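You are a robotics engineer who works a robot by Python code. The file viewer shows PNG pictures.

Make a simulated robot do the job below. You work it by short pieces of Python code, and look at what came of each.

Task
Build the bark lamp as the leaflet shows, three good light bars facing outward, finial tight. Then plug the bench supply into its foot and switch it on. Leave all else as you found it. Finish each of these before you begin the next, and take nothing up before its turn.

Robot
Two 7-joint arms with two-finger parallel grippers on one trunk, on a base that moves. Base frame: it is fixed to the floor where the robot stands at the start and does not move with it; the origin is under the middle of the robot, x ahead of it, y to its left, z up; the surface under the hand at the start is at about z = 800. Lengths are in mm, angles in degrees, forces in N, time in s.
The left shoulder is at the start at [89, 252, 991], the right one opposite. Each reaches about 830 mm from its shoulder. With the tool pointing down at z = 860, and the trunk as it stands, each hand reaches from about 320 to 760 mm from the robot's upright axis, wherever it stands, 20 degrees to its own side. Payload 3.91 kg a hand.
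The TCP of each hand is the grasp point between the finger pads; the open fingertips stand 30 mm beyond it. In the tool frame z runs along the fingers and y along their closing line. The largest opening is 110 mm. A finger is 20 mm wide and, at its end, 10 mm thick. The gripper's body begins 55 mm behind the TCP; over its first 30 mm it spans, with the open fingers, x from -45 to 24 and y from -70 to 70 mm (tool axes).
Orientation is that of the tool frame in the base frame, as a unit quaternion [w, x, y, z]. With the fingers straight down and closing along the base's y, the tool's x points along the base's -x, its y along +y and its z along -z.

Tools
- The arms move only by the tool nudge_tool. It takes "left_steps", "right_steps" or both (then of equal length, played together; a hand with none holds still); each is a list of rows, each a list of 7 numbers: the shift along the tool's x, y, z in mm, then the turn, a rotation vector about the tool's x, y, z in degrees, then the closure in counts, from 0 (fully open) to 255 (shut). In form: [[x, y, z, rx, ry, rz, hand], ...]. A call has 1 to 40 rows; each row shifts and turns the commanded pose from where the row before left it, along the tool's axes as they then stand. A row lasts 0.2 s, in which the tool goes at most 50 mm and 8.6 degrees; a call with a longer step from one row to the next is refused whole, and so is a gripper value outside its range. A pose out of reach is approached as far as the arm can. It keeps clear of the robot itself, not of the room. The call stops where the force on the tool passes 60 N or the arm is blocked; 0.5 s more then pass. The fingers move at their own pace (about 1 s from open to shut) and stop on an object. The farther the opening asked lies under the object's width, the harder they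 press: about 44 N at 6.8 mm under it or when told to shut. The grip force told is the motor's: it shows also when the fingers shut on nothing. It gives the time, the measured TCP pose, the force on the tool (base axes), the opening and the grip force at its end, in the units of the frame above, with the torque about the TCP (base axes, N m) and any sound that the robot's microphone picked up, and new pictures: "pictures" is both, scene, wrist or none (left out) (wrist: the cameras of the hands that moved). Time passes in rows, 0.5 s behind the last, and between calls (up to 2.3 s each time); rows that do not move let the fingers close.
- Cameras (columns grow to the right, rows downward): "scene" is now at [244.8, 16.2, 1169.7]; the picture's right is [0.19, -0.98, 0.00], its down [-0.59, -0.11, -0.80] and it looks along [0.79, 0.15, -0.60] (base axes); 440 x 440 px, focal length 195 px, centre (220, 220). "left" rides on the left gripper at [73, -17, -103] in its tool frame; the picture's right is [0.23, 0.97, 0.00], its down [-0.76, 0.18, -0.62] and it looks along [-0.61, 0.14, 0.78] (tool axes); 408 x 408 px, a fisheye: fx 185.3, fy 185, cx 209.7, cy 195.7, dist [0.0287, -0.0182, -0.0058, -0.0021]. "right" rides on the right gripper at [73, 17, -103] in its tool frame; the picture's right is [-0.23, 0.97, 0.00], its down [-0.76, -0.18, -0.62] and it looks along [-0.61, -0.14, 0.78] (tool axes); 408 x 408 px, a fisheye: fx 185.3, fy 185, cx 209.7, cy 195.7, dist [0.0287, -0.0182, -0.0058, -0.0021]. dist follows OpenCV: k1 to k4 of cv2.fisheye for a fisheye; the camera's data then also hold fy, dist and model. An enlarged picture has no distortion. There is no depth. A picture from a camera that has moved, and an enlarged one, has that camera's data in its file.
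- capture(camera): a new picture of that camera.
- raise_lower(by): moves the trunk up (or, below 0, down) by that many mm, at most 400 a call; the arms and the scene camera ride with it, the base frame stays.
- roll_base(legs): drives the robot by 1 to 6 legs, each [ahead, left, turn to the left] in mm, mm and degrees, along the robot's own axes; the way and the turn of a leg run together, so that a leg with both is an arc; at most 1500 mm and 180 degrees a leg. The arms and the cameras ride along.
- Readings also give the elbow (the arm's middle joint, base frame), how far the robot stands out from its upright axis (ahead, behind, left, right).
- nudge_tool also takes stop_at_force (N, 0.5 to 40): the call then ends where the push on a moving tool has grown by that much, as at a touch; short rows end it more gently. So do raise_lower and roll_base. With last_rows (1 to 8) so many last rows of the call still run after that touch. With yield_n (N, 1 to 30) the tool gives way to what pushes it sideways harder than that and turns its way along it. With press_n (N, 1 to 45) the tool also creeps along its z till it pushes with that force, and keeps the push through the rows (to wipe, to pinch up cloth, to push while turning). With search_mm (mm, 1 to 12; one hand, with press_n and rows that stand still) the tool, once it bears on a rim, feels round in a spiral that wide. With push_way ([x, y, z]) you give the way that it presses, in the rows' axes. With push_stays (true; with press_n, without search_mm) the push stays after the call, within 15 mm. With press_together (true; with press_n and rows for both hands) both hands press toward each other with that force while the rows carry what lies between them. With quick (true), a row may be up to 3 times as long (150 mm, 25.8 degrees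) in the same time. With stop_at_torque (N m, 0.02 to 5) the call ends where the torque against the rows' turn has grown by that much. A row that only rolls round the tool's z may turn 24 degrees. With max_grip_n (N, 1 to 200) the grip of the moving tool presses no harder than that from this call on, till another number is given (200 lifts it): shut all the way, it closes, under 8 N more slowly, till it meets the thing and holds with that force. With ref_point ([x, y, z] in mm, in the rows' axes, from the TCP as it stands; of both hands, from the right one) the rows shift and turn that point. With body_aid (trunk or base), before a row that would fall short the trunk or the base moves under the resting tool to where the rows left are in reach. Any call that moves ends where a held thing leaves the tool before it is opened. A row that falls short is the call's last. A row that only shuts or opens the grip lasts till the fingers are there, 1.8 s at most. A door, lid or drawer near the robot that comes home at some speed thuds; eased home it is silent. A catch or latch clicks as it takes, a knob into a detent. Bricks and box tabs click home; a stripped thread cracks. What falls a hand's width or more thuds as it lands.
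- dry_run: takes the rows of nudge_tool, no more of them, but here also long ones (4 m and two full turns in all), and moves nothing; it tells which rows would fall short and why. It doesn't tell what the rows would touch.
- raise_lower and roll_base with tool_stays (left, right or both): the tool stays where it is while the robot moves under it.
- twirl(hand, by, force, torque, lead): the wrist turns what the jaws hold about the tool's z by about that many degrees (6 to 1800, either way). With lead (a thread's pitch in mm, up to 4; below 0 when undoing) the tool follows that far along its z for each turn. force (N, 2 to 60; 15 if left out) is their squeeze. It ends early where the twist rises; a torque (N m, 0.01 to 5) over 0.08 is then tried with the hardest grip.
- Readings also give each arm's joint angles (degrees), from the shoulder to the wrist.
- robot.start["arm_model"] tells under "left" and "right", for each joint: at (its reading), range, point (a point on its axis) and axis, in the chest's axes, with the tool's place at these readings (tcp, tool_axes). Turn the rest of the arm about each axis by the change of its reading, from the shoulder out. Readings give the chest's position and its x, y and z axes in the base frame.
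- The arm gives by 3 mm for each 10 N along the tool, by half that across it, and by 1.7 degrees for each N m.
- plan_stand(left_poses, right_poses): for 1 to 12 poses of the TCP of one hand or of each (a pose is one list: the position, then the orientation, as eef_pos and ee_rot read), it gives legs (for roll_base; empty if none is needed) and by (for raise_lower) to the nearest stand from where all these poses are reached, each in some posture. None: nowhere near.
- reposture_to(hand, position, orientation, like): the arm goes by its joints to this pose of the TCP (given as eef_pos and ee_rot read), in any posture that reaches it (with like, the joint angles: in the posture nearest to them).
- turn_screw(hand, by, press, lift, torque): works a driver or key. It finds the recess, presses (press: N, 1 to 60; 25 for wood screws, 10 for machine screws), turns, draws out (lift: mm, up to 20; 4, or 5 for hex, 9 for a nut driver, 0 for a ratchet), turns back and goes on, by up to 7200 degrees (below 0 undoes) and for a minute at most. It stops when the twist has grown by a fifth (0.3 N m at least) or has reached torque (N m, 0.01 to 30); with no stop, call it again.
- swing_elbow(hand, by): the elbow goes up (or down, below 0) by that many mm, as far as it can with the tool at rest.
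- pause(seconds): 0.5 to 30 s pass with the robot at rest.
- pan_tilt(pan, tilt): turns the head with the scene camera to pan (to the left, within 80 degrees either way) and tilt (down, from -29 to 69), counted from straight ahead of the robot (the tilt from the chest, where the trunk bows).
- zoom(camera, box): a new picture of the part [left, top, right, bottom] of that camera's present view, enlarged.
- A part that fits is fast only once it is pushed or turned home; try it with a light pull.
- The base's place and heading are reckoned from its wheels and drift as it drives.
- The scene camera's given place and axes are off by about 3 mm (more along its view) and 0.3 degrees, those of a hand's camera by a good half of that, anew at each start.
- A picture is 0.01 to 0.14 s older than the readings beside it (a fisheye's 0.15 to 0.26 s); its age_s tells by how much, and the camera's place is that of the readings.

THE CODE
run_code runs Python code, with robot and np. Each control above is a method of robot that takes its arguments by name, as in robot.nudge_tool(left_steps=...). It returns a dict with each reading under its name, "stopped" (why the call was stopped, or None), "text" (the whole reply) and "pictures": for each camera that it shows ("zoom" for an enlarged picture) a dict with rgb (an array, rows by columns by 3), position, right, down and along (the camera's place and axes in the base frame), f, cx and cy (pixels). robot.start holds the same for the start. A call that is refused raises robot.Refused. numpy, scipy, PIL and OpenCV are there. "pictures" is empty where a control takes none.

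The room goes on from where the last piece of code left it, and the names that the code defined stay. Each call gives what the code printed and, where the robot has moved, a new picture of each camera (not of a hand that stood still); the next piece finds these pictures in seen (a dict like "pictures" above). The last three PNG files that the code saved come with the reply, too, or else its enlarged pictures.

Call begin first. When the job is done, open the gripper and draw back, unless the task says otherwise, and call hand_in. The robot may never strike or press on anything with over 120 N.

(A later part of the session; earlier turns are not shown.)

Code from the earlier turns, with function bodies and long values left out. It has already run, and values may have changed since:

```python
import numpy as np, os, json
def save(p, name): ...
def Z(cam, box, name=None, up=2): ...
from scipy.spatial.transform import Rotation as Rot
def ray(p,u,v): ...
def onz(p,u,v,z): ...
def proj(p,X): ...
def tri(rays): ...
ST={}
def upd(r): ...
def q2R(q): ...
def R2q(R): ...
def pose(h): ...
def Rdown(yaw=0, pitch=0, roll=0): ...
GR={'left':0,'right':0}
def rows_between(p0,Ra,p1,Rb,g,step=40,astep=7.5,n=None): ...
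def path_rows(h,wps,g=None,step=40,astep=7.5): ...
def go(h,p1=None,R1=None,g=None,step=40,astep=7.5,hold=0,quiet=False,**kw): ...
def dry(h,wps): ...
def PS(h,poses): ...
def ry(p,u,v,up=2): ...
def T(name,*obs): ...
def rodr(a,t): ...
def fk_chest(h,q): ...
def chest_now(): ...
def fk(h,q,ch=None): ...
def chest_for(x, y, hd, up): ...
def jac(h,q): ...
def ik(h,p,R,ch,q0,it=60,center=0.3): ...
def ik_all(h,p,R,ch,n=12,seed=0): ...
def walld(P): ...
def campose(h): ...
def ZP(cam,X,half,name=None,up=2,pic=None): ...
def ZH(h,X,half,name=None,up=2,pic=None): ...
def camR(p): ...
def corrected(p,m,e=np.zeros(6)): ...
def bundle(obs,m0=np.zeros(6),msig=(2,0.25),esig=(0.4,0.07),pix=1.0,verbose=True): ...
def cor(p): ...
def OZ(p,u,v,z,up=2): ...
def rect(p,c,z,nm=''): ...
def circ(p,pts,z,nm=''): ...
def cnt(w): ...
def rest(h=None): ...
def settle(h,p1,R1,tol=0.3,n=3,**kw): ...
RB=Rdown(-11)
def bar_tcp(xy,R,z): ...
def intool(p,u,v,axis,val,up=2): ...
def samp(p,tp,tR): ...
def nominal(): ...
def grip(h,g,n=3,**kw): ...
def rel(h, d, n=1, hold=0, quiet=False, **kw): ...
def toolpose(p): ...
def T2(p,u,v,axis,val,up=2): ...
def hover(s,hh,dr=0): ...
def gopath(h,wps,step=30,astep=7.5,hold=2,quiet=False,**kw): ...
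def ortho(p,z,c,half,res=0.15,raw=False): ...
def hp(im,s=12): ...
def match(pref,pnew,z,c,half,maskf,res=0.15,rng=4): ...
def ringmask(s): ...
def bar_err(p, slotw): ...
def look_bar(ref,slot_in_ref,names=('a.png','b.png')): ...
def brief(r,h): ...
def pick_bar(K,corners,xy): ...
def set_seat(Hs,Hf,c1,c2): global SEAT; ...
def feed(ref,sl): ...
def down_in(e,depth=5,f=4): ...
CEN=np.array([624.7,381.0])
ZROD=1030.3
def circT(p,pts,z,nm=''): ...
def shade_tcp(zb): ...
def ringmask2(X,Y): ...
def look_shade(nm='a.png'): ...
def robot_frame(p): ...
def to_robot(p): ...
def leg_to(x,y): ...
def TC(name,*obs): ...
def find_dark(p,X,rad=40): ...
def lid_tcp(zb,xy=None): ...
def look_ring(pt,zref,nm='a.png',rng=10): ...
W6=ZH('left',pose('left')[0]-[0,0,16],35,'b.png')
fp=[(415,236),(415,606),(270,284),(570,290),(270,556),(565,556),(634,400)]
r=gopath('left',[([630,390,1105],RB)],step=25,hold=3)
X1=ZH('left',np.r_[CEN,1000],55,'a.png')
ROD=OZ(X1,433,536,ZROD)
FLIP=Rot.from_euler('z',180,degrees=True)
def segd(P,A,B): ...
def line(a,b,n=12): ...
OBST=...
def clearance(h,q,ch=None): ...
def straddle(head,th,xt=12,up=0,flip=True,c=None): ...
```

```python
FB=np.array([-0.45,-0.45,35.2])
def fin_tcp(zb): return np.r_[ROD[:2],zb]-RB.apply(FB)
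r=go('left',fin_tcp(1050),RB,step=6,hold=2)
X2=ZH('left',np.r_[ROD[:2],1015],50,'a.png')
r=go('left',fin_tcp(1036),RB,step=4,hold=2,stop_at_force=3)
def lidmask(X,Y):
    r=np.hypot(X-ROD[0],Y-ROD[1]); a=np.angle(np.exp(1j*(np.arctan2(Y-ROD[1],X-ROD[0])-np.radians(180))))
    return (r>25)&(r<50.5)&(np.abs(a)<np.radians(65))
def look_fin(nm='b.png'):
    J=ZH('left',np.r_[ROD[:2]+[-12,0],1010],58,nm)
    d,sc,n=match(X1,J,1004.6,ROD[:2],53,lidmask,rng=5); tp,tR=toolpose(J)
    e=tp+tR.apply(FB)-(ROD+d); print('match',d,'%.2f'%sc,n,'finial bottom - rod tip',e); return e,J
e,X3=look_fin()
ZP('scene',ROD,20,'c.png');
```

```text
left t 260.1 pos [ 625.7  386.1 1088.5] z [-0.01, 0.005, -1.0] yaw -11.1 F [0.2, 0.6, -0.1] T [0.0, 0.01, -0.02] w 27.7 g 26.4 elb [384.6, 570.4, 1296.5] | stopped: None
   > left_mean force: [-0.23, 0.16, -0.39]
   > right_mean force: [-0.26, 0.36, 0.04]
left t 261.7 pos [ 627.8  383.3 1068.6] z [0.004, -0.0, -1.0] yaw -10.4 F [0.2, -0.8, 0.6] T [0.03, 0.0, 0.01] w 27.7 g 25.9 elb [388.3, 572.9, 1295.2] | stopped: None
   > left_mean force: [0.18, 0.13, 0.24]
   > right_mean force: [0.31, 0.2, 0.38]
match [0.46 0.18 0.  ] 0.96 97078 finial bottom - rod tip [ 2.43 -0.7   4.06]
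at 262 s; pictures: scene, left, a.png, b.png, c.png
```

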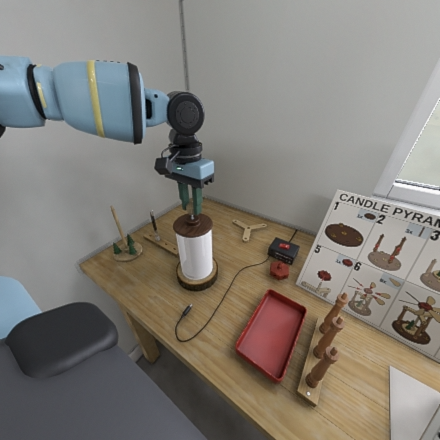

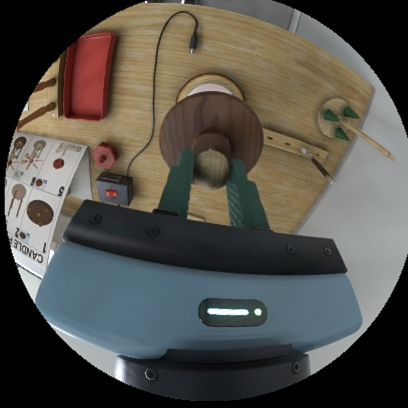

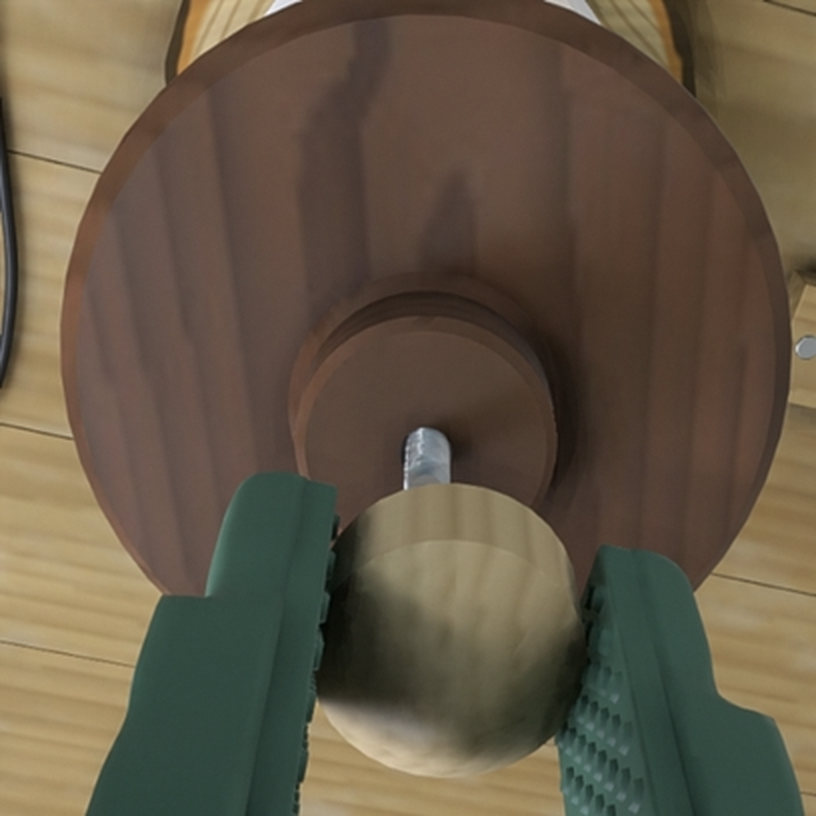

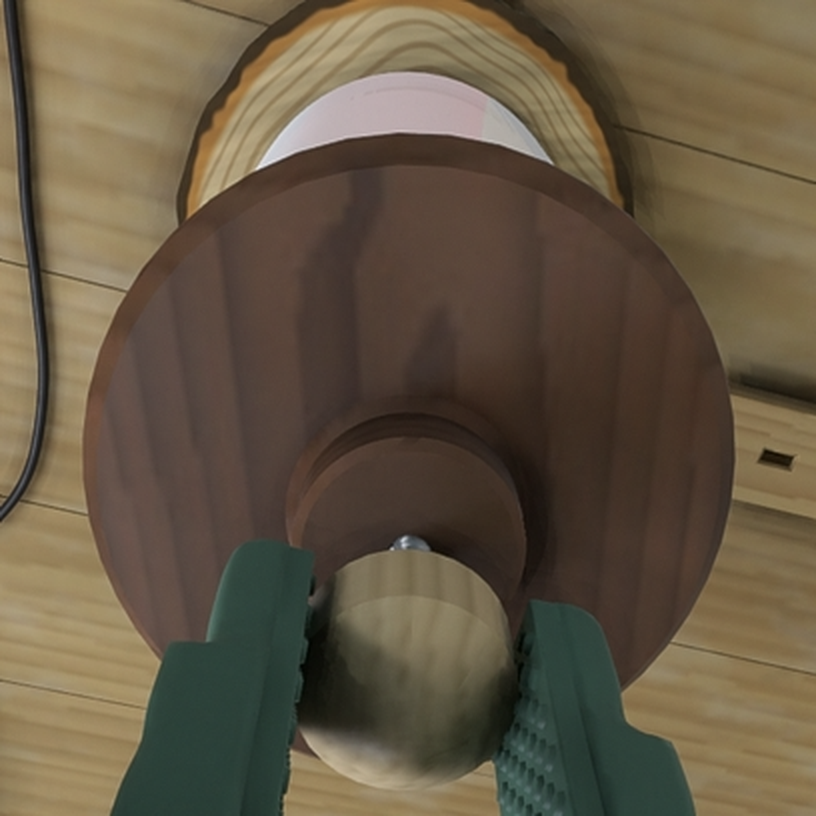

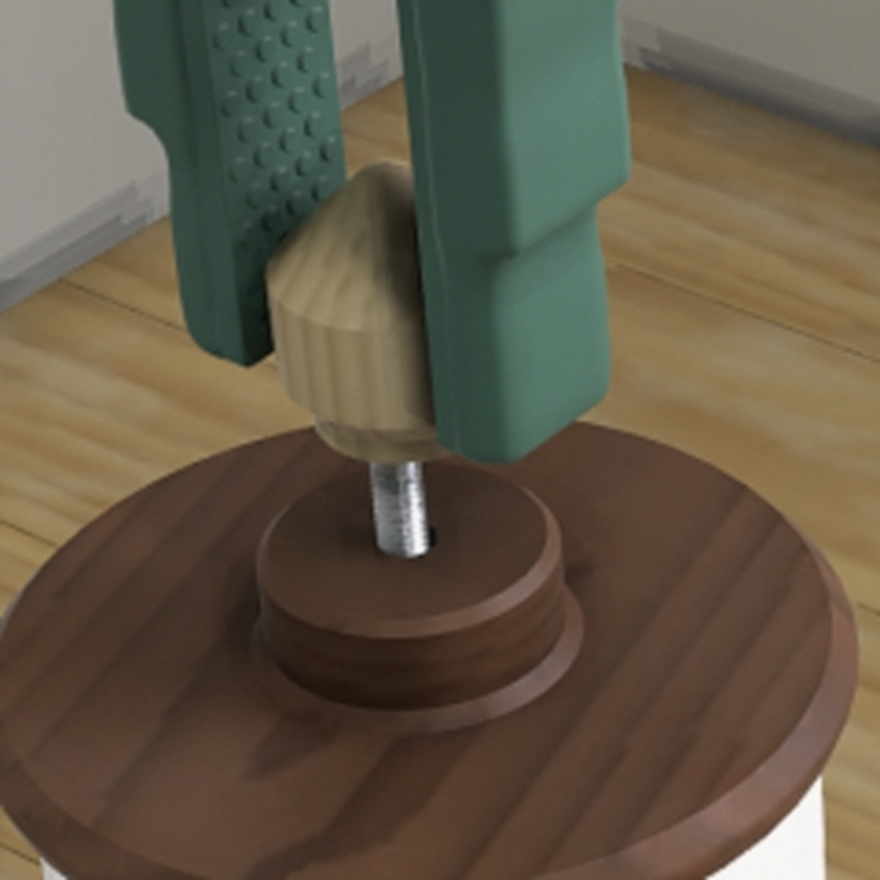

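```python
r=rel('left',[-e[0],-e[1],-1],n=1,hold=2,quiet=True)
e,X4=look_fin(None)
if np.hypot(e[0],e[1])>0.9:
    r=rel('left',[-0.8*e[0],-0.8*e[1],0],n=1,hold=2,quiet=True); e,X4=look_fin(None)
r=down_in(e,depth=8,f=3)
e,X5=look_fin('a.png')
ZP('scene',ROD,20,'b.png');
```

```text
match [-1.13  0.87  0.  ] 0.95 97078 finial bottom - rod tip [-0.27  0.5   2.42]
left t 265.6 pos [ 624.6  383.3 1059.2] z [0.004, 0.004, -1.0] yaw -10.4 F [1.0, 2.2, -0.5] T [0.05, -0.01, -0.02] w 27.7 g 26.8 elb [383.5, 576.3, 1290.2] | stopped: stopped in row 13 (left hand): the force on the tool changed by as much as was asked; the commanded pose now lies on the row's line, as far along as the tool got
match [-0.34  0.1   0.  ] 0.94 97078 finial bottom - rod tip [-0.65 -0.4  -5.81]
at 266 s; pictures: scene, left, a.png, b.png
```

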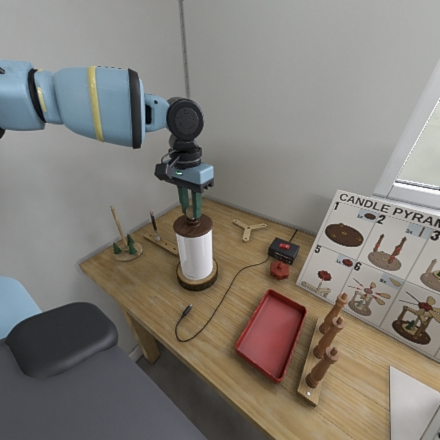

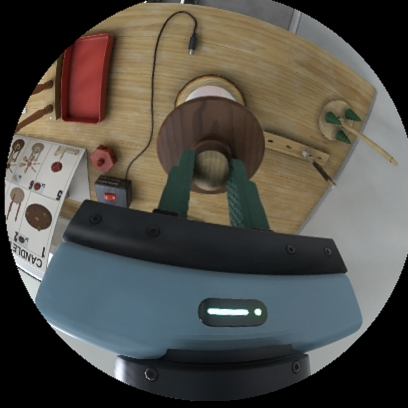

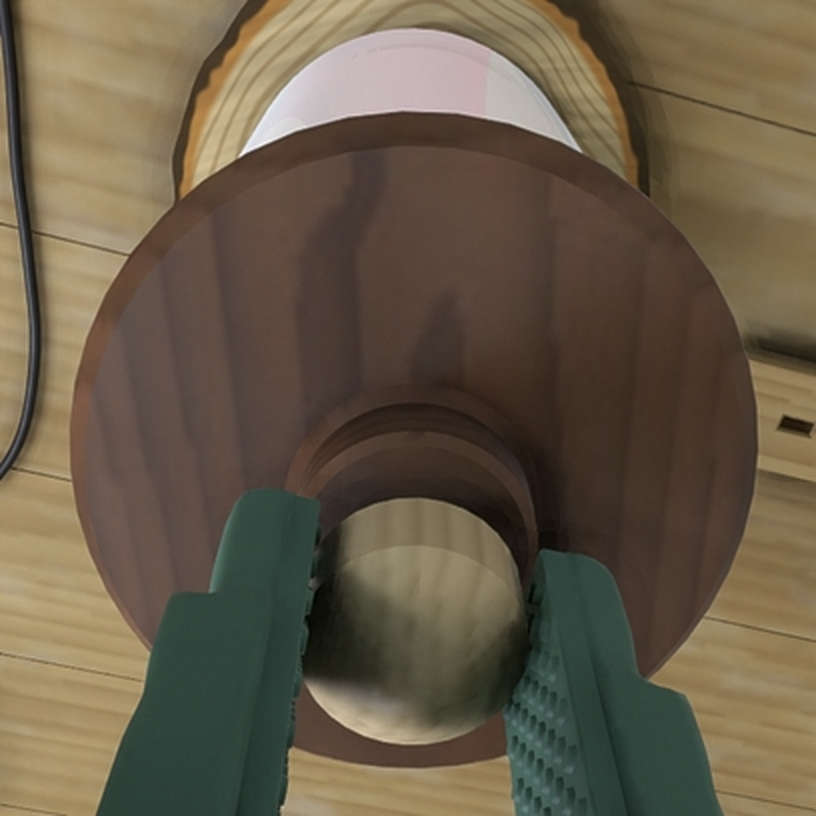

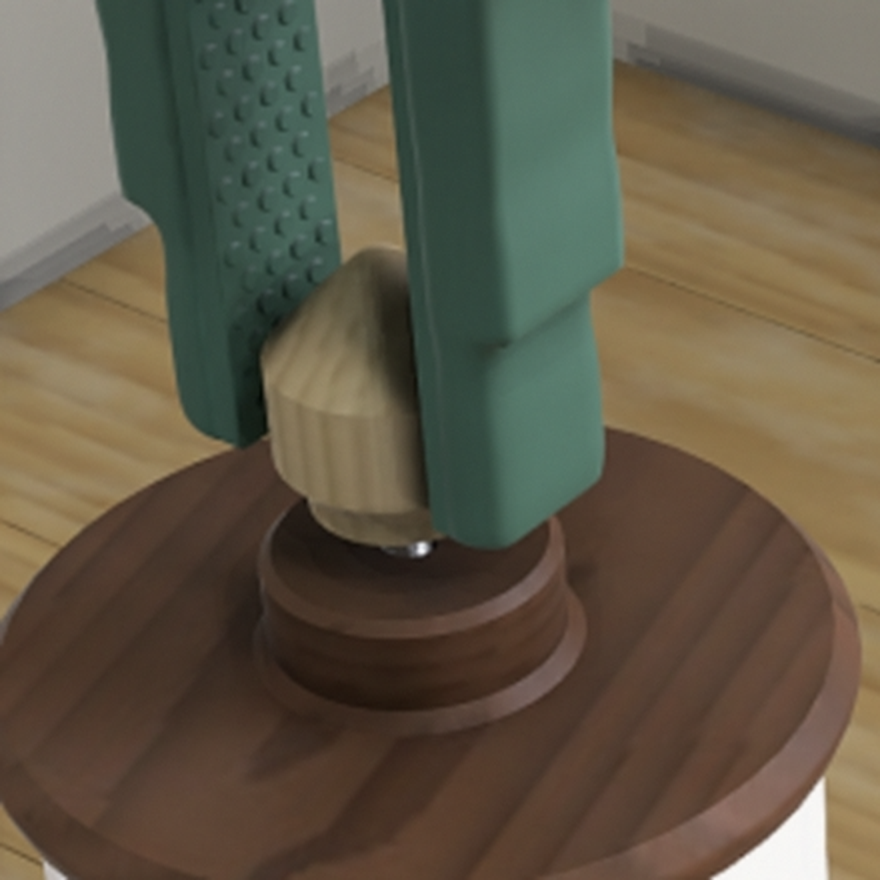

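```python
r=rel('left',[0.3,0.5,0],n=1,hold=3)
r=rel('left',[0,0,-4],n=8,stop_at_force=4)
Y0=ZP('scene',ROD,20,'a.png')
g=GR['left']
r=upd(robot.nudge_tool(left_steps=[[0,0,0,0,0,0,g]]*2+[[0,0,0,0,0,10,g]]*15+[[0,0,0,0,0,0,g]]*2,press_n=3,stop_at_torque=0.12)); brief(r,'left'); print(ST['left_joint angles'])
Y1=ZP('scene',ROD,20,'b.png')
ZP('scene',np.r_[ROD[:2],830],28,'c.png');
```

```text
left t 266.4 pos [ 624.9  383.1 1060.8] z [0.002, 0.002, -1.0] yaw -10.4 F [-0.4, 2.5, -0.3] T [0.06, 0.0, 0.02] w 27.7 g 25.6 elb [386.2, 575.2, 1294.4] | stopped: None
   > left_mean force: [-0.4, 2.39, -0.06]
   > right_mean force: [0.11, -0.1, 0.24]
left t 268.2 pos [ 625.1  384.1 1058.9] z [0.002, 0.002, -1.0] yaw -10.6 F [-0.2, 0.7, 0.4] T [0.02, -0.02, 0.0] w 27.7 g 25.9 elb [387.4, 575.4, 1291.5] | stopped: None
left t 272.2 pos [ 625.4  382.4 1056.8] z [0.003, -0.004, -1.0] yaw -160.9 F [3.2, -0.9, 2.6] T [0.02, -0.04, -0.01] w 27.7 g 26.5 elb [397.3, 593.0, 1250.2] | stopped: None
   > left_mean force: [2.48, -1.53, 3.5]
   > right_mean force: [0.21, -0.01, 0.33]
[-18.7, 125.3, 54.6, 99.8, 113.1, -87.3, -113.0]
at 272 s; pictures: scene, left, a.png, b.png, c.png
```

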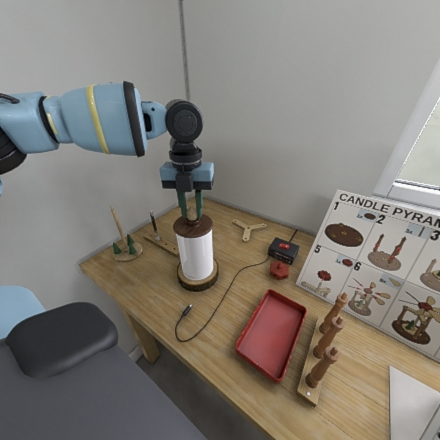

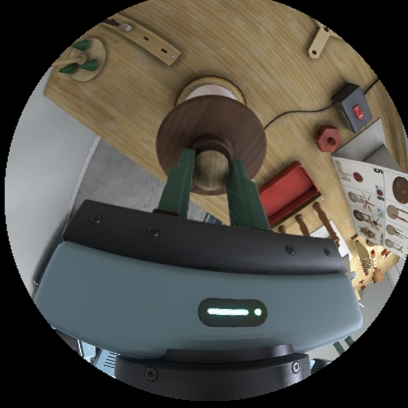

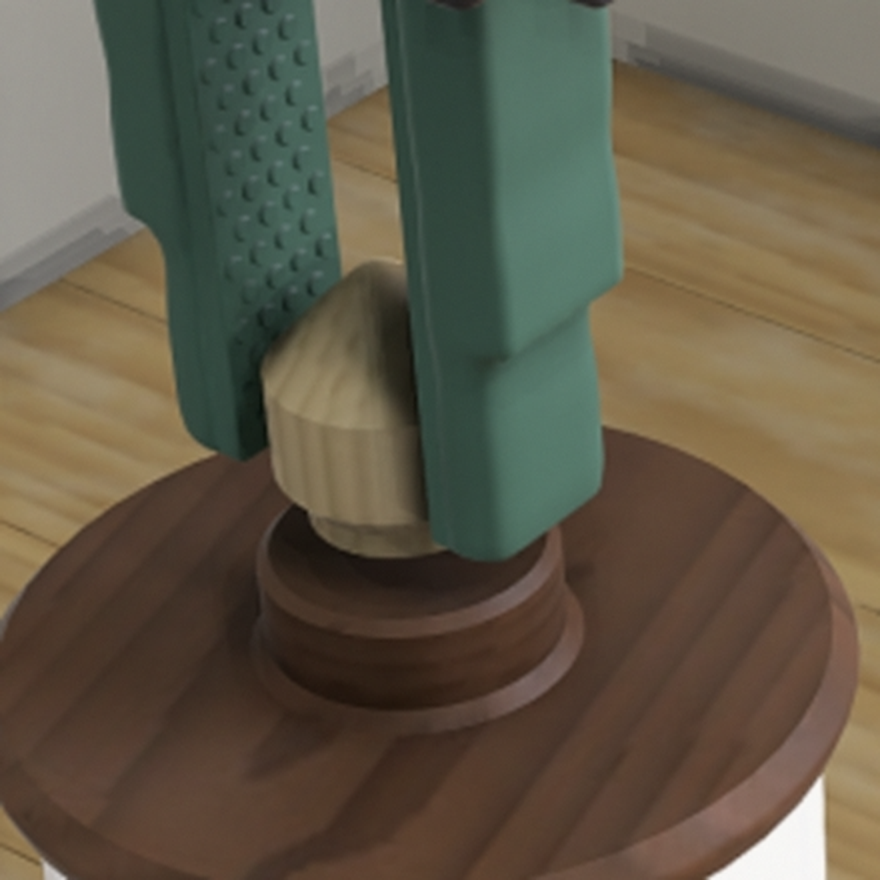

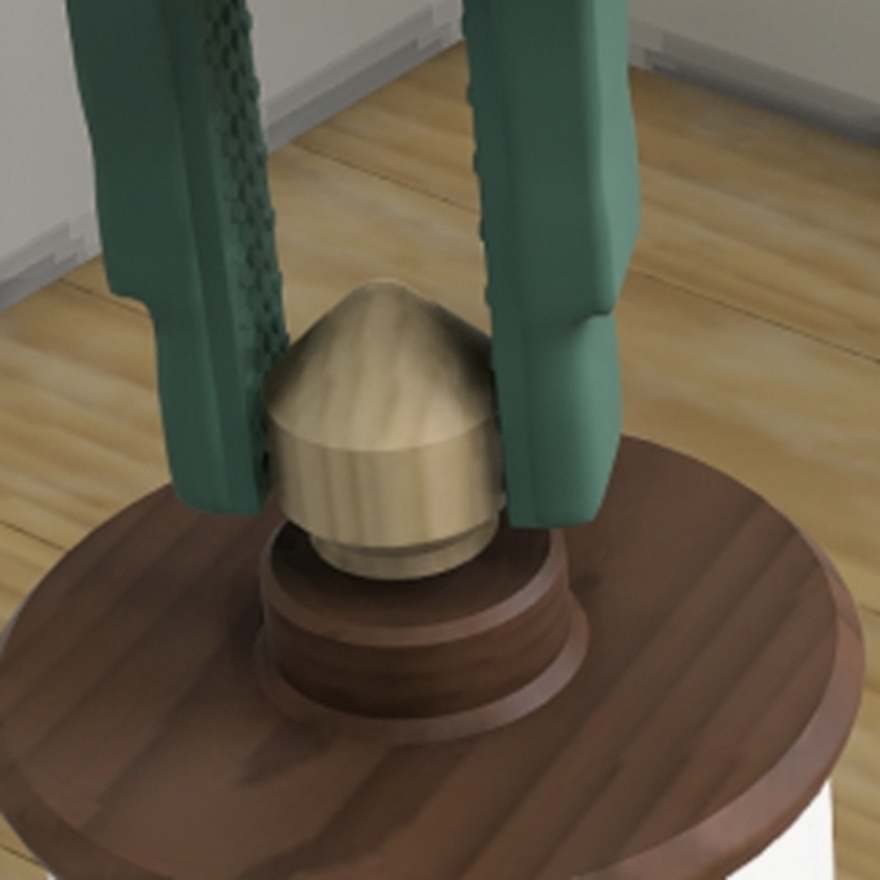

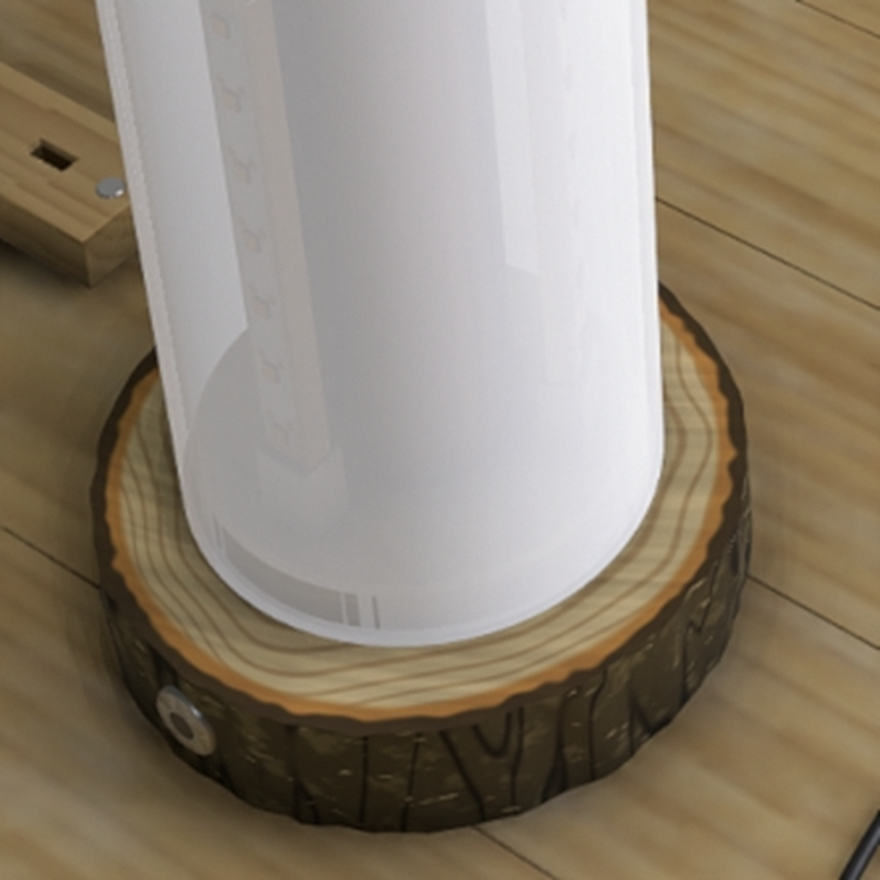

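```python
r=rel('left',[0.4,-0.2,0.5],n=1,hold=3)
r=upd(robot.twirl(hand='left',by=540,force=15,torque=0.06,lead=1.0)); brief(r,'left'); print(ST['left_joint angles'])
Y2=ZP('scene',ROD,20,'a.png')
ZP('scene',np.r_[ROD[:2],830],28,'b.png');
```

```text
left t 273.1 pos [ 625.4  382.7 1056.8] z [0.003, -0.004, -1.0] yaw -160.9 F [1.6, -1.0, -0.2] T [-0.1, -0.04, -0.04] w 27.7 g 26.4 elb [399.5, 593.9, 1248.2] | stopped: None
   > left_mean force: [2.0, -2.0, 0.36]
   > right_mean force: [0.34, 0.26, -0.05]
left t 310.7 pos [ 624.   380.6 1054.8] z [0.007, -0.019, -1.0] yaw -161.0 F [-0.2, -1.2, 0.1] T [-0.01, -0.02, 0.0] w 42.8 g 0.1 elb [394.4, 592.3, 1259.4] | stopped: None
   > left_mean force: [0.01, -0.31, 0.03]
   > right_mean force: [-0.09, -0.1, -0.15]
   > fingers rolled: 540.0
   > strokes: 4
[-14.9, 126.4, 49.1, 100.4, 115.7, -84.0, -114.2]
at 311 s; pictures: scene, left, a.png, b.png
```

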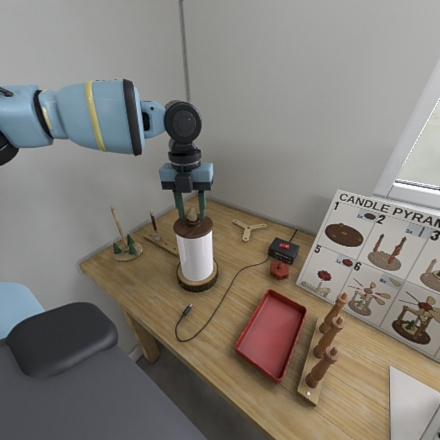

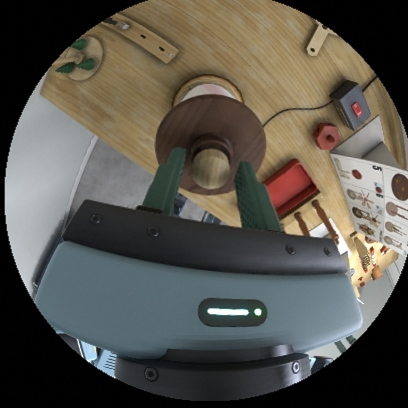

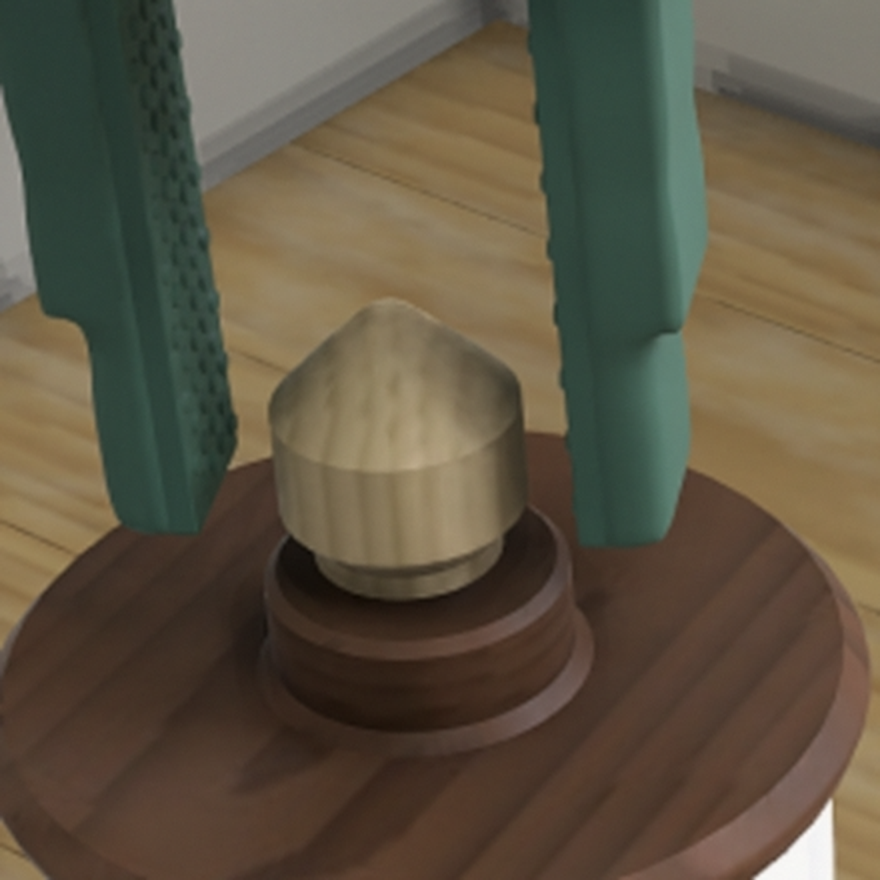

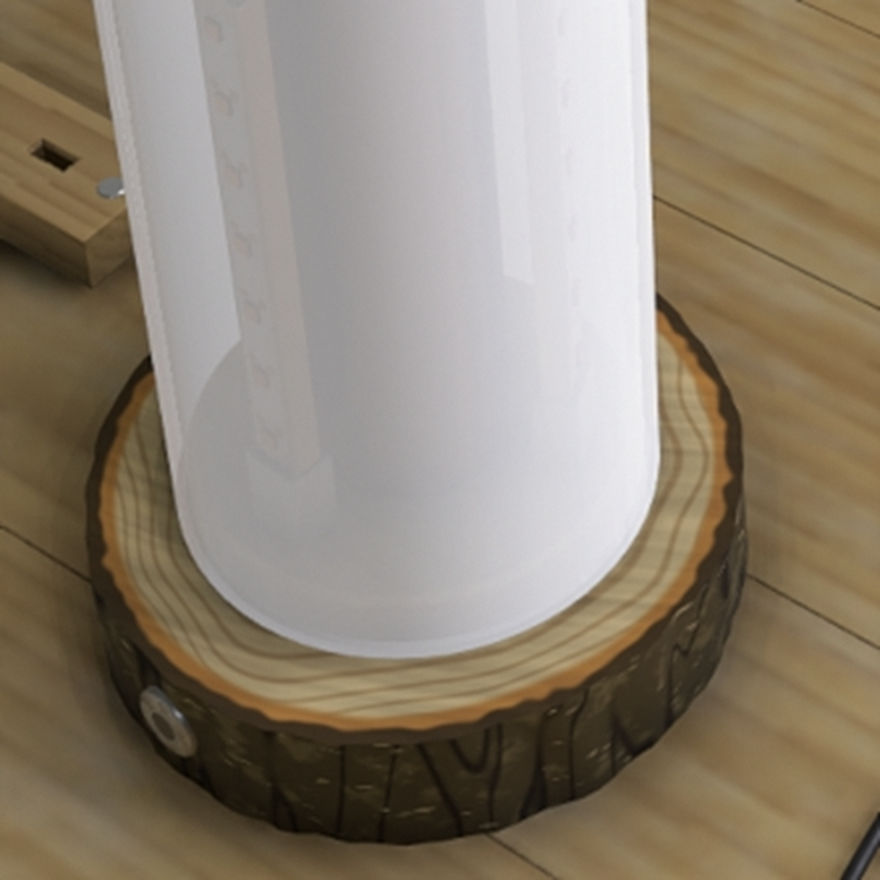

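```python
GR['left']=cnt(46)
r=rel('left',[0,0,60],n=4,quiet=True)
r=go('left',[626,382,1115],RB,hold=3); print(ST['left_joint angles'])
Y3=ZH('left',np.r_[ROD[:2],1000],55,'a.png')
d,sc,n=match(X1,Y3,1004.6,ROD[:2],53,lidmask,rng=8); LC=ROD[:2]+d[:2]; print(d,sc,LC)
def lidpress(head,th,up=0,xt=0,c=None):
    c=LC if c is None else c
    R=Rdown(head,th); d=np.array([np.cos(np.radians(head)),np.sin(np.radians(head)),0])
    return np.r_[c,1004.6+up]-d*xt-R.apply([10,0,30]),R
for head,th in ((45,75),(55,72),(62,72)):
    p,R=lidpress(head,th); print(head,th,p)
    for q0 in ([115,-10,-110,65,27,-30,50],[115,-10,-110,65,-150,30,-130],[130,-10,-120,65,-30,30,100]):
        s=ik('right',p,R,chest_now(),q0,center=0.05); print('   ',s[0].round(0),'err %.1f mg %.0f'%s[1:3],s[3].round(0),clearance('right',s[0]))
```

```text
left t 316.7 pos [ 625.3  383.4 1115.3] z [-0.004, -0.004, -1.0] yaw -10.7 F [-0.2, 0.2, 0.3] T [-0.03, 0.0, 0.0] w 45.6 g 0.1 elb [374.5, 562.4, 1317.5] | stopped: None
   > left_mean force: [-0.37, -0.08, -0.03]
   > right_mean force: [-0.2, -0.21, -0.08]
[-2.9, 135.1, 37.4, 94.3, 127.3, -84.7, 29.0]
[-3.56 -2.32  0.  ] 0.6146424412727356 [622.91 380.76]
45 75 [ 604.25  362.1  1022.02]
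    [109. -14. -89.  81.  15. -43.  69.] err 0.0 mg 9 [ 416.  -71. 1064.] {'posts': 43, 'leaf': 31, 'leaf2': 269, 'spindle': 272, 'bar': 226}
    [ 111.  -14.  -91.   81. -164.   42. -107.] err 3.6 mg 0 [ 418.  -71. 1075.] {'posts': 50, 'leaf': 35, 'leaf2': 269, 'spindle': 272, 'bar': 226}
    [ 131.  -18. -110.   81.   13.  -37.  105.] err 0.0 mg 5 [ 413.  -52. 1173.] {'posts': 107, 'leaf': 95, 'leaf2': 269, 'spindle': 272, 'bar': 226}
55 72 [ 608.31  359.92 1023.38]
    [114. -12. -91.  79.  32. -30.  58.] err 0.0 mg 11 [ 421.  -85. 1091.] {'posts': 60, 'leaf': 35, 'leaf2': 257, 'spindle': 272, 'bar': 226}
    [ 112.  -12.  -90.   79. -148.   30. -124.] err 0.0 mg 11 [ 421.  -85. 1084.] {'posts': 56, 'leaf': 33, 'leaf2': 257, 'spindle': 272, 'bar': 226}
    [ 137.  -17. -116.   79.    8.  -20.  115.] err 0.0 mg 6 [ 407.  -55. 1202.] {'posts': 118, 'leaf': 118, 'leaf2': 257, 'spindle': 272, 'bar': 226}
62 72 [ 610.96  358.3  1023.38]
    [118. -11. -96.  76.  44. -18.  50.] err 0.0 mg 12 [ 423.  -91. 1113.] {'posts': 72, 'leaf': 43, 'leaf2': 245, 'spindle': 273, 'bar': 226}
    [ 118.  -11.  -95.   76. -135.   19. -131.] err 0.0 mg 12 [ 423.  -91. 1110.] {'posts': 70, 'leaf': 42, 'leaf2': 245, 'spindle': 273, 'bar': 226}
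    [ 134.  -15. -115.   76.   -3.  -11.  120.] err 0.0 mg 8 [ 412.  -66. 1192.] {'posts': 110, 'leaf': 104, 'leaf2': 245, 'spindle': 273, 'bar': 226}
at 317 s; pictures: scene, left, a.png
```

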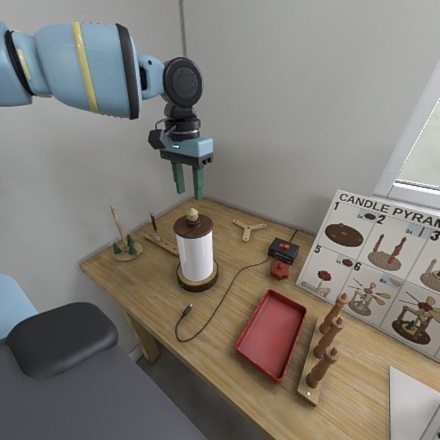

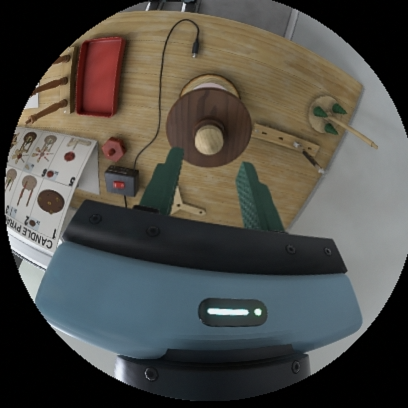

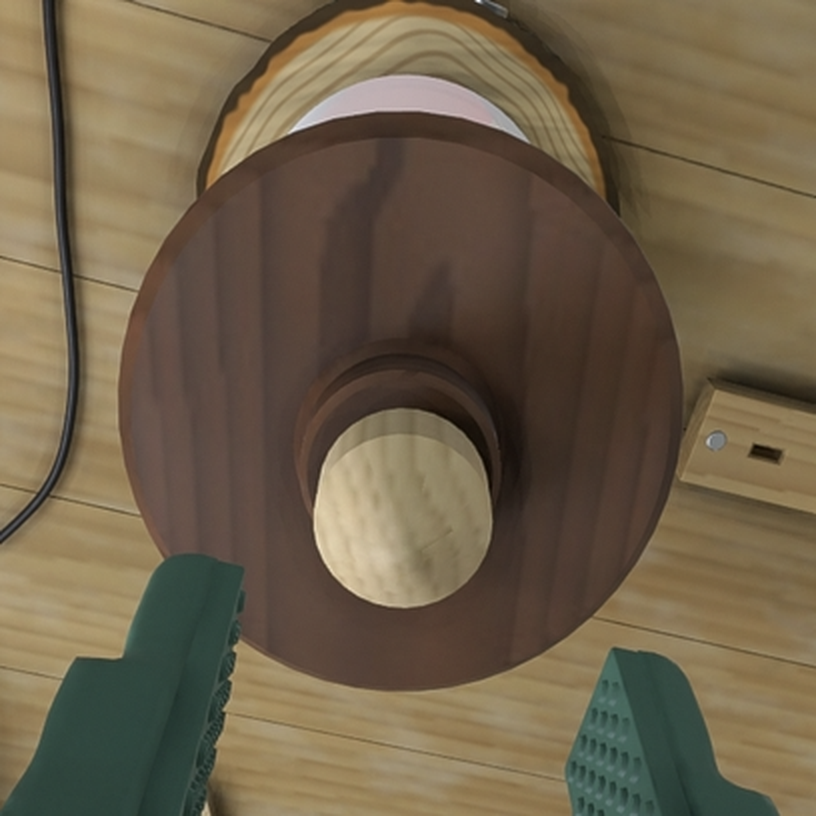

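```python
LC,_=circ(Y3,[(119,400),(683,410),(400,112),(400,690),(185,210),(620,215),(220,620),(600,610)],1001,'lid')
HEAD,TH=48,74
pP,RP=lidpress(HEAD,TH)
pre=pP-RP.apply([0,0,95])+[0,0,45]
qn=np.array(ST['right_joint angles'])
best=None
for q0 in ([135,-10,-115,85,10,-35,105],[140,-10,-120,85,0,-35,115],[128,-10,-108,85,15,-40,95]):
    s=ik('right',pre,RP,chest_now(),q0,center=0.02); print(s[0].round(0),'err %.1f mg %.0f'%s[1:3],s[3].round(0),clearance('right',s[0]))
    s2=ik('right',pP,RP,chest_now(),s[0],center=0.0); print('   ->',s2[0].round(0),'err %.1f mg %.0f'%s2[1:3],s2[3].round(0),clearance('right',s2[0]))
    best=best or s
for t in np.linspace(0,1,8):
    q=qn+(best[0]-qn)*t; p,R,P=fk('right',q); print(p.round(0),P[3].round(0),clearance('right',q))
dry('right',[([440,0,1200],Rdown(100,40)),([500,200,1150],Rdown(60,65)),(pre,RP),(pP,RP)])
```

```text
lid [623.19 379.7 ] r 52.12 res [ 0.  -0.3 -0.3 -0.   0.3  0.1 -0.2  0.3]
[ 142.   -3. -104.  106.   21.  -41.  102.] err 0.0 mg 20 [ 401. -136. 1241.] {'posts': 146, 'leaf': 139, 'leaf2': 299, 'spindle': 354, 'bar': 333}
   -> [ 130.  -16. -109.   81.   15.  -33.  101.] err 0.0 mg 7 [ 415.  -61. 1170.] {'posts': 104, 'leaf': 88, 'leaf2': 264, 'spindle': 273, 'bar': 227}
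[ 147.   -4. -108.  106.   19.  -39.  110.] err 0.0 mg 19 [ 391. -127. 1264.] {'posts': 146, 'leaf': 159, 'leaf2': 299, 'spindle': 354, 'bar': 333}
   -> [ 134.  -18. -113.   81.   13.  -32.  109.] err 0.0 mg 5 [ 410.  -53. 1188.] {'posts': 113, 'leaf': 107, 'leaf2': 264, 'spindle': 273, 'bar': 227}
[135.  -1. -99. 106.  24. -44.  92.] err 0.0 mg 22 [ 411. -145. 1208.] {'posts': 146, 'leaf': 106, 'leaf2': 299, 'spindle': 354, 'bar': 333}
   -> [ 125.  -15. -104.   81.   17.  -34.   91.] err 0.0 mg 8 [ 419.  -69. 1145.] {'posts': 90, 'leaf': 67, 'leaf2': 264, 'spindle': 273, 'bar': 227}
[ 446. -193. 1197.] [ 241. -376. 1273.] {'posts': 292, 'leaf': 120, 'leaf2': 280, 'spindle': 847, 'bar': 817}
[ 479.  -81. 1188.] [ 273. -350. 1280.] {'posts': 214, 'leaf': 111, 'leaf2': 260, 'spindle': 749, 'bar': 720}
[ 497.   26. 1188.] [ 303. -320. 1283.] {'posts': 195, 'leaf': 120, 'leaf2': 252, 'spindle': 640, 'bar': 615}
[ 510.  119. 1192.] [ 331. -287. 1281.] {'posts': 185, 'leaf': 128, 'leaf2': 255, 'spindle': 549, 'bar': 531}
[ 522.  193. 1190.] [ 355. -252. 1276.] {'posts': 158, 'leaf': 150, 'leaf2': 269, 'spindle': 478, 'bar': 465}
[ 536.  247. 1175.] [ 375. -215. 1267.] {'posts': 149, 'leaf': 142, 'leaf2': 279, 'spindle': 421, 'bar': 410}
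[ 546.  280. 1142.] [ 390. -176. 1255.] {'posts': 145, 'leaf': 140, 'leaf2': 297, 'spindle': 378, 'bar': 364}
[ 545.  292. 1094.] [ 401. -136. 1241.] {'posts': 146, 'leaf': 139, 'leaf2': 299, 'spindle': 354, 'bar': 333}
right hand would fall short: row 4, 5 (row 4: joint 1, 7 at its end (1 is at the shoulder); short by 37.0 mm and 8.0 degrees; another posture of the arm reaches the last pose; with body_aid the robot looks for a place from which the rows are in reach)
at 317 s; pictures: scene
```

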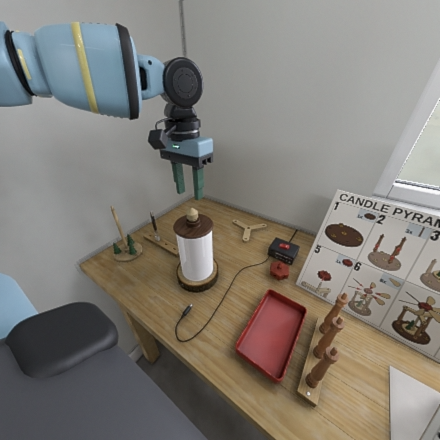

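```python
r=grip('right',cnt(76),n=2)
r=upd(robot.reposture_to(hand='right',position=[float(x) for x in pre],orientation=R2q(RP),like=[142,-3,-104,106,21,-41,102])); brief(r,'right'); print(ST['right_joint angles'],clearance('right',ST['right_joint angles']))
dry('right',[(pP+[0,0,30],RP),(pP-[0,0,10],RP)])
```

```text
right t 317.7 pos [ 445.6 -193.4 1195.7] z [-0.262, 0.226, -0.938] yaw 139.1 F [0.3, 0.0, -0.3] T [0.02, -0.04, 0.02] w 76.2 g 0.1 elb [241.5, -376.3, 1273.7] | stopped: None
   > left_mean force: [-0.05, -0.02, -0.17]
   > right_mean force: [0.08, -0.28, -0.23]
right t 322.3 pos [ 544.6  293.2 1094.1] z [0.64, 0.716, -0.279] yaw 48.2 F [-0.2, -0.4, 0.2] T [0.0, -0.01, -0.01] w 76.2 g 0.1 elb [405.8, -141.5, 1221.6] | stopped: None
[137.7, -1.9, -101.1, 105.6, 22.8, -42.5, 96.1] {'posts': 146, 'leaf': 119, 'leaf2': 298, 'spindle': 354, 'bar': 332}
every row is in reach
at 322 s; pictures: scene, right
```

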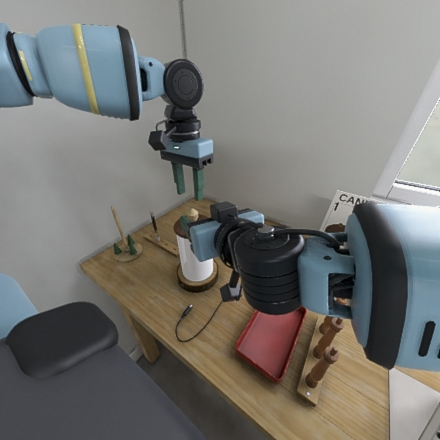

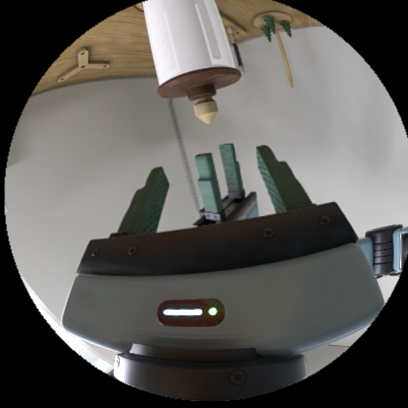

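```python
r=gopath('right',[(pP-RP.apply([0,0,50])+[0,0,22],RP)],step=12,hold=1,stop_at_force=5); print(ST['right_joint angles'],clearance('right',ST['right_joint angles']))
Zr1=ZP('right',np.r_[LC,1025],30,'a.png')
r=gopath('right',[(pP+[0,0,20],RP)],step=8,hold=2,stop_at_force=4); print(ST['right_joint angles'],clearance('right',ST['right_joint angles']))
Y4=ZH('left',np.r_[LC,1010],60,'b.png')
```

```text
right t 324.9 pos [ 573.4  323.5 1059. ] z [0.644, 0.712, -0.279] yaw 47.9 F [0.1, 0.1, 0.2] T [-0.03, -0.02, -0.01] w 76.2 g 0.1 elb [414.9, -108.7, 1186.3] | stopped: None
[131.6, -7.9, -102.6, 95.4, 19.2, -40.0, 94.6] {'posts': 120, 'leaf': 89, 'leaf2': 278, 'spindle': 314, 'bar': 282}
right t 328.2 pos [ 606.6  360.9 1042.7] z [0.647, 0.712, -0.272] yaw 47.8 F [0.3, -0.4, -0.6] T [-0.01, -0.01, -0.01] w 76.2 g 0.1 elb [423.8, -77.0, 1099.2] | stopped: None
   > left_mean force: [-0.76, 0.07, 0.39]
   > right_mean force: [0.36, -0.1, -0.14]
[115.6, -13.5, -91.0, 81.3, 21.8, -38.8, 70.8] {'posts': 71, 'leaf': 41, 'leaf2': 272, 'spindle': 274, 'bar': 232}
at 328 s; pictures: scene, right, a.png, b.png
```

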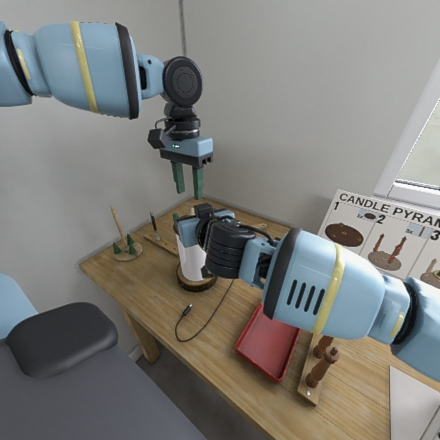

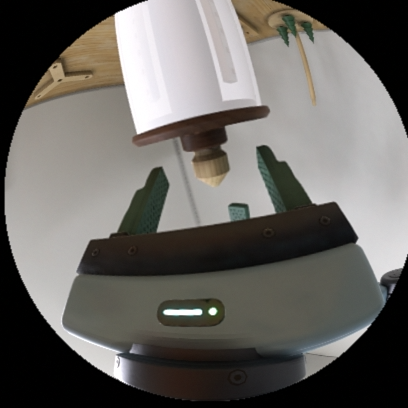

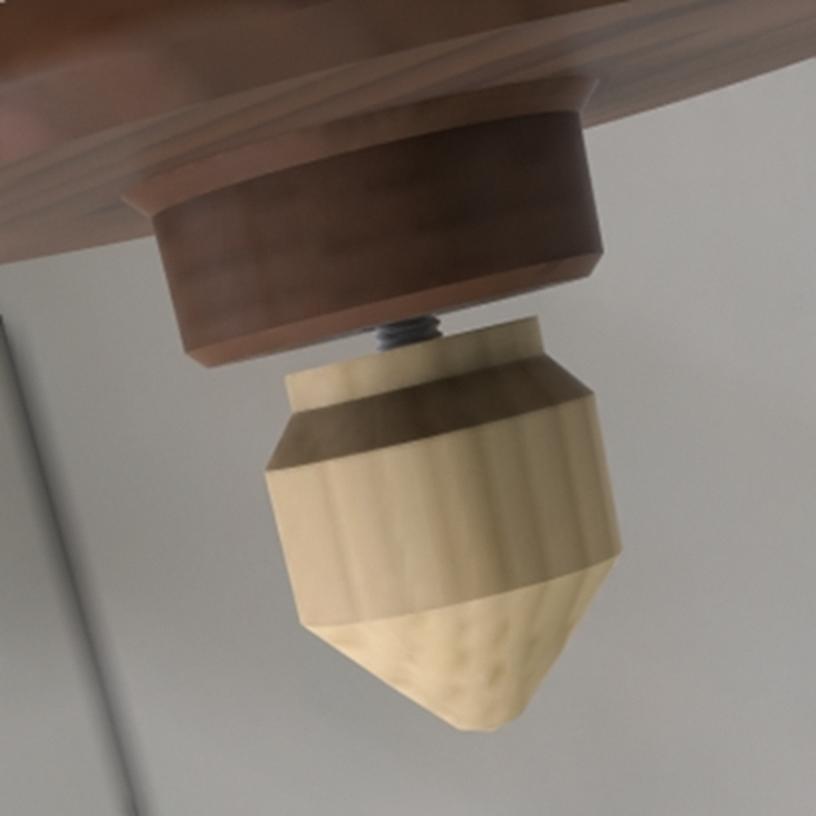

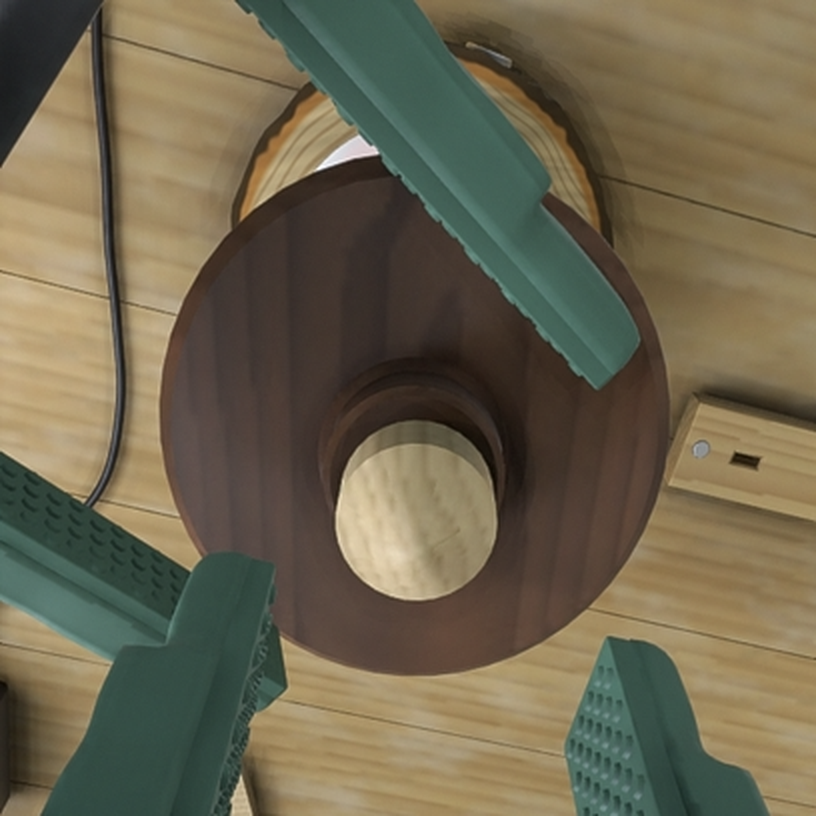

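```python
r=upd(robot.swing_elbow(hand='right',by=60)); brief(r,'right'); print(ST['right_joint angles'],clearance('right',ST['right_joint angles']))
p,R=pose('right')
r=go('right',np.r_[pP[:2],pP[2]-6],RP,step=2,stop_at_force=3); print(ST['right_joint angles'],clearance('right',ST['right_joint angles']))
Y5=ZH('left',np.r_[LC,1010],60,'a.png')
Zr2=ZP('right',np.r_[LC,1020],70,'b.png')
```

```text
right t 329.0 pos [ 606.8  360.6 1042.7] z [0.648, 0.713, -0.268] yaw 47.7 F [0.3, -0.3, 0.3] T [0.01, -0.03, -0.02] w 76.2 g 0.0 elb [419.6, -76.5, 1131.6] | stopped: None
   > right hand out of reach, approached as far as the arm can: row 1
[121.7, -14.0, -97.9, 81.2, 20.1, -36.1, 82.2] {'posts': 92, 'leaf': 60, 'leaf2': 272, 'spindle': 276, 'bar': 234}
right t 332.3 pos [ 605.4  360.1 1020.4] z [0.643, 0.718, -0.267] yaw 48.2 F [0.5, 0.0, 0.6] T [0.0, -0.05, 0.04] w 76.2 g 0.2 elb [421.0, -75.8, 1114.8] | stopped: stopped in row 14 (right hand): the force on the tool changed by as much as was asked; the commanded pose now lies on the row's line, as far along as the tool got
[118.2, -13.9, -98.2, 80.7, 16.8, -35.5, 82.0] {'posts': 72, 'leaf': 50, 'leaf2': 263, 'spindle': 274, 'bar': 227}
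at 332 s; pictures: scene, right, a.png, b.png
```

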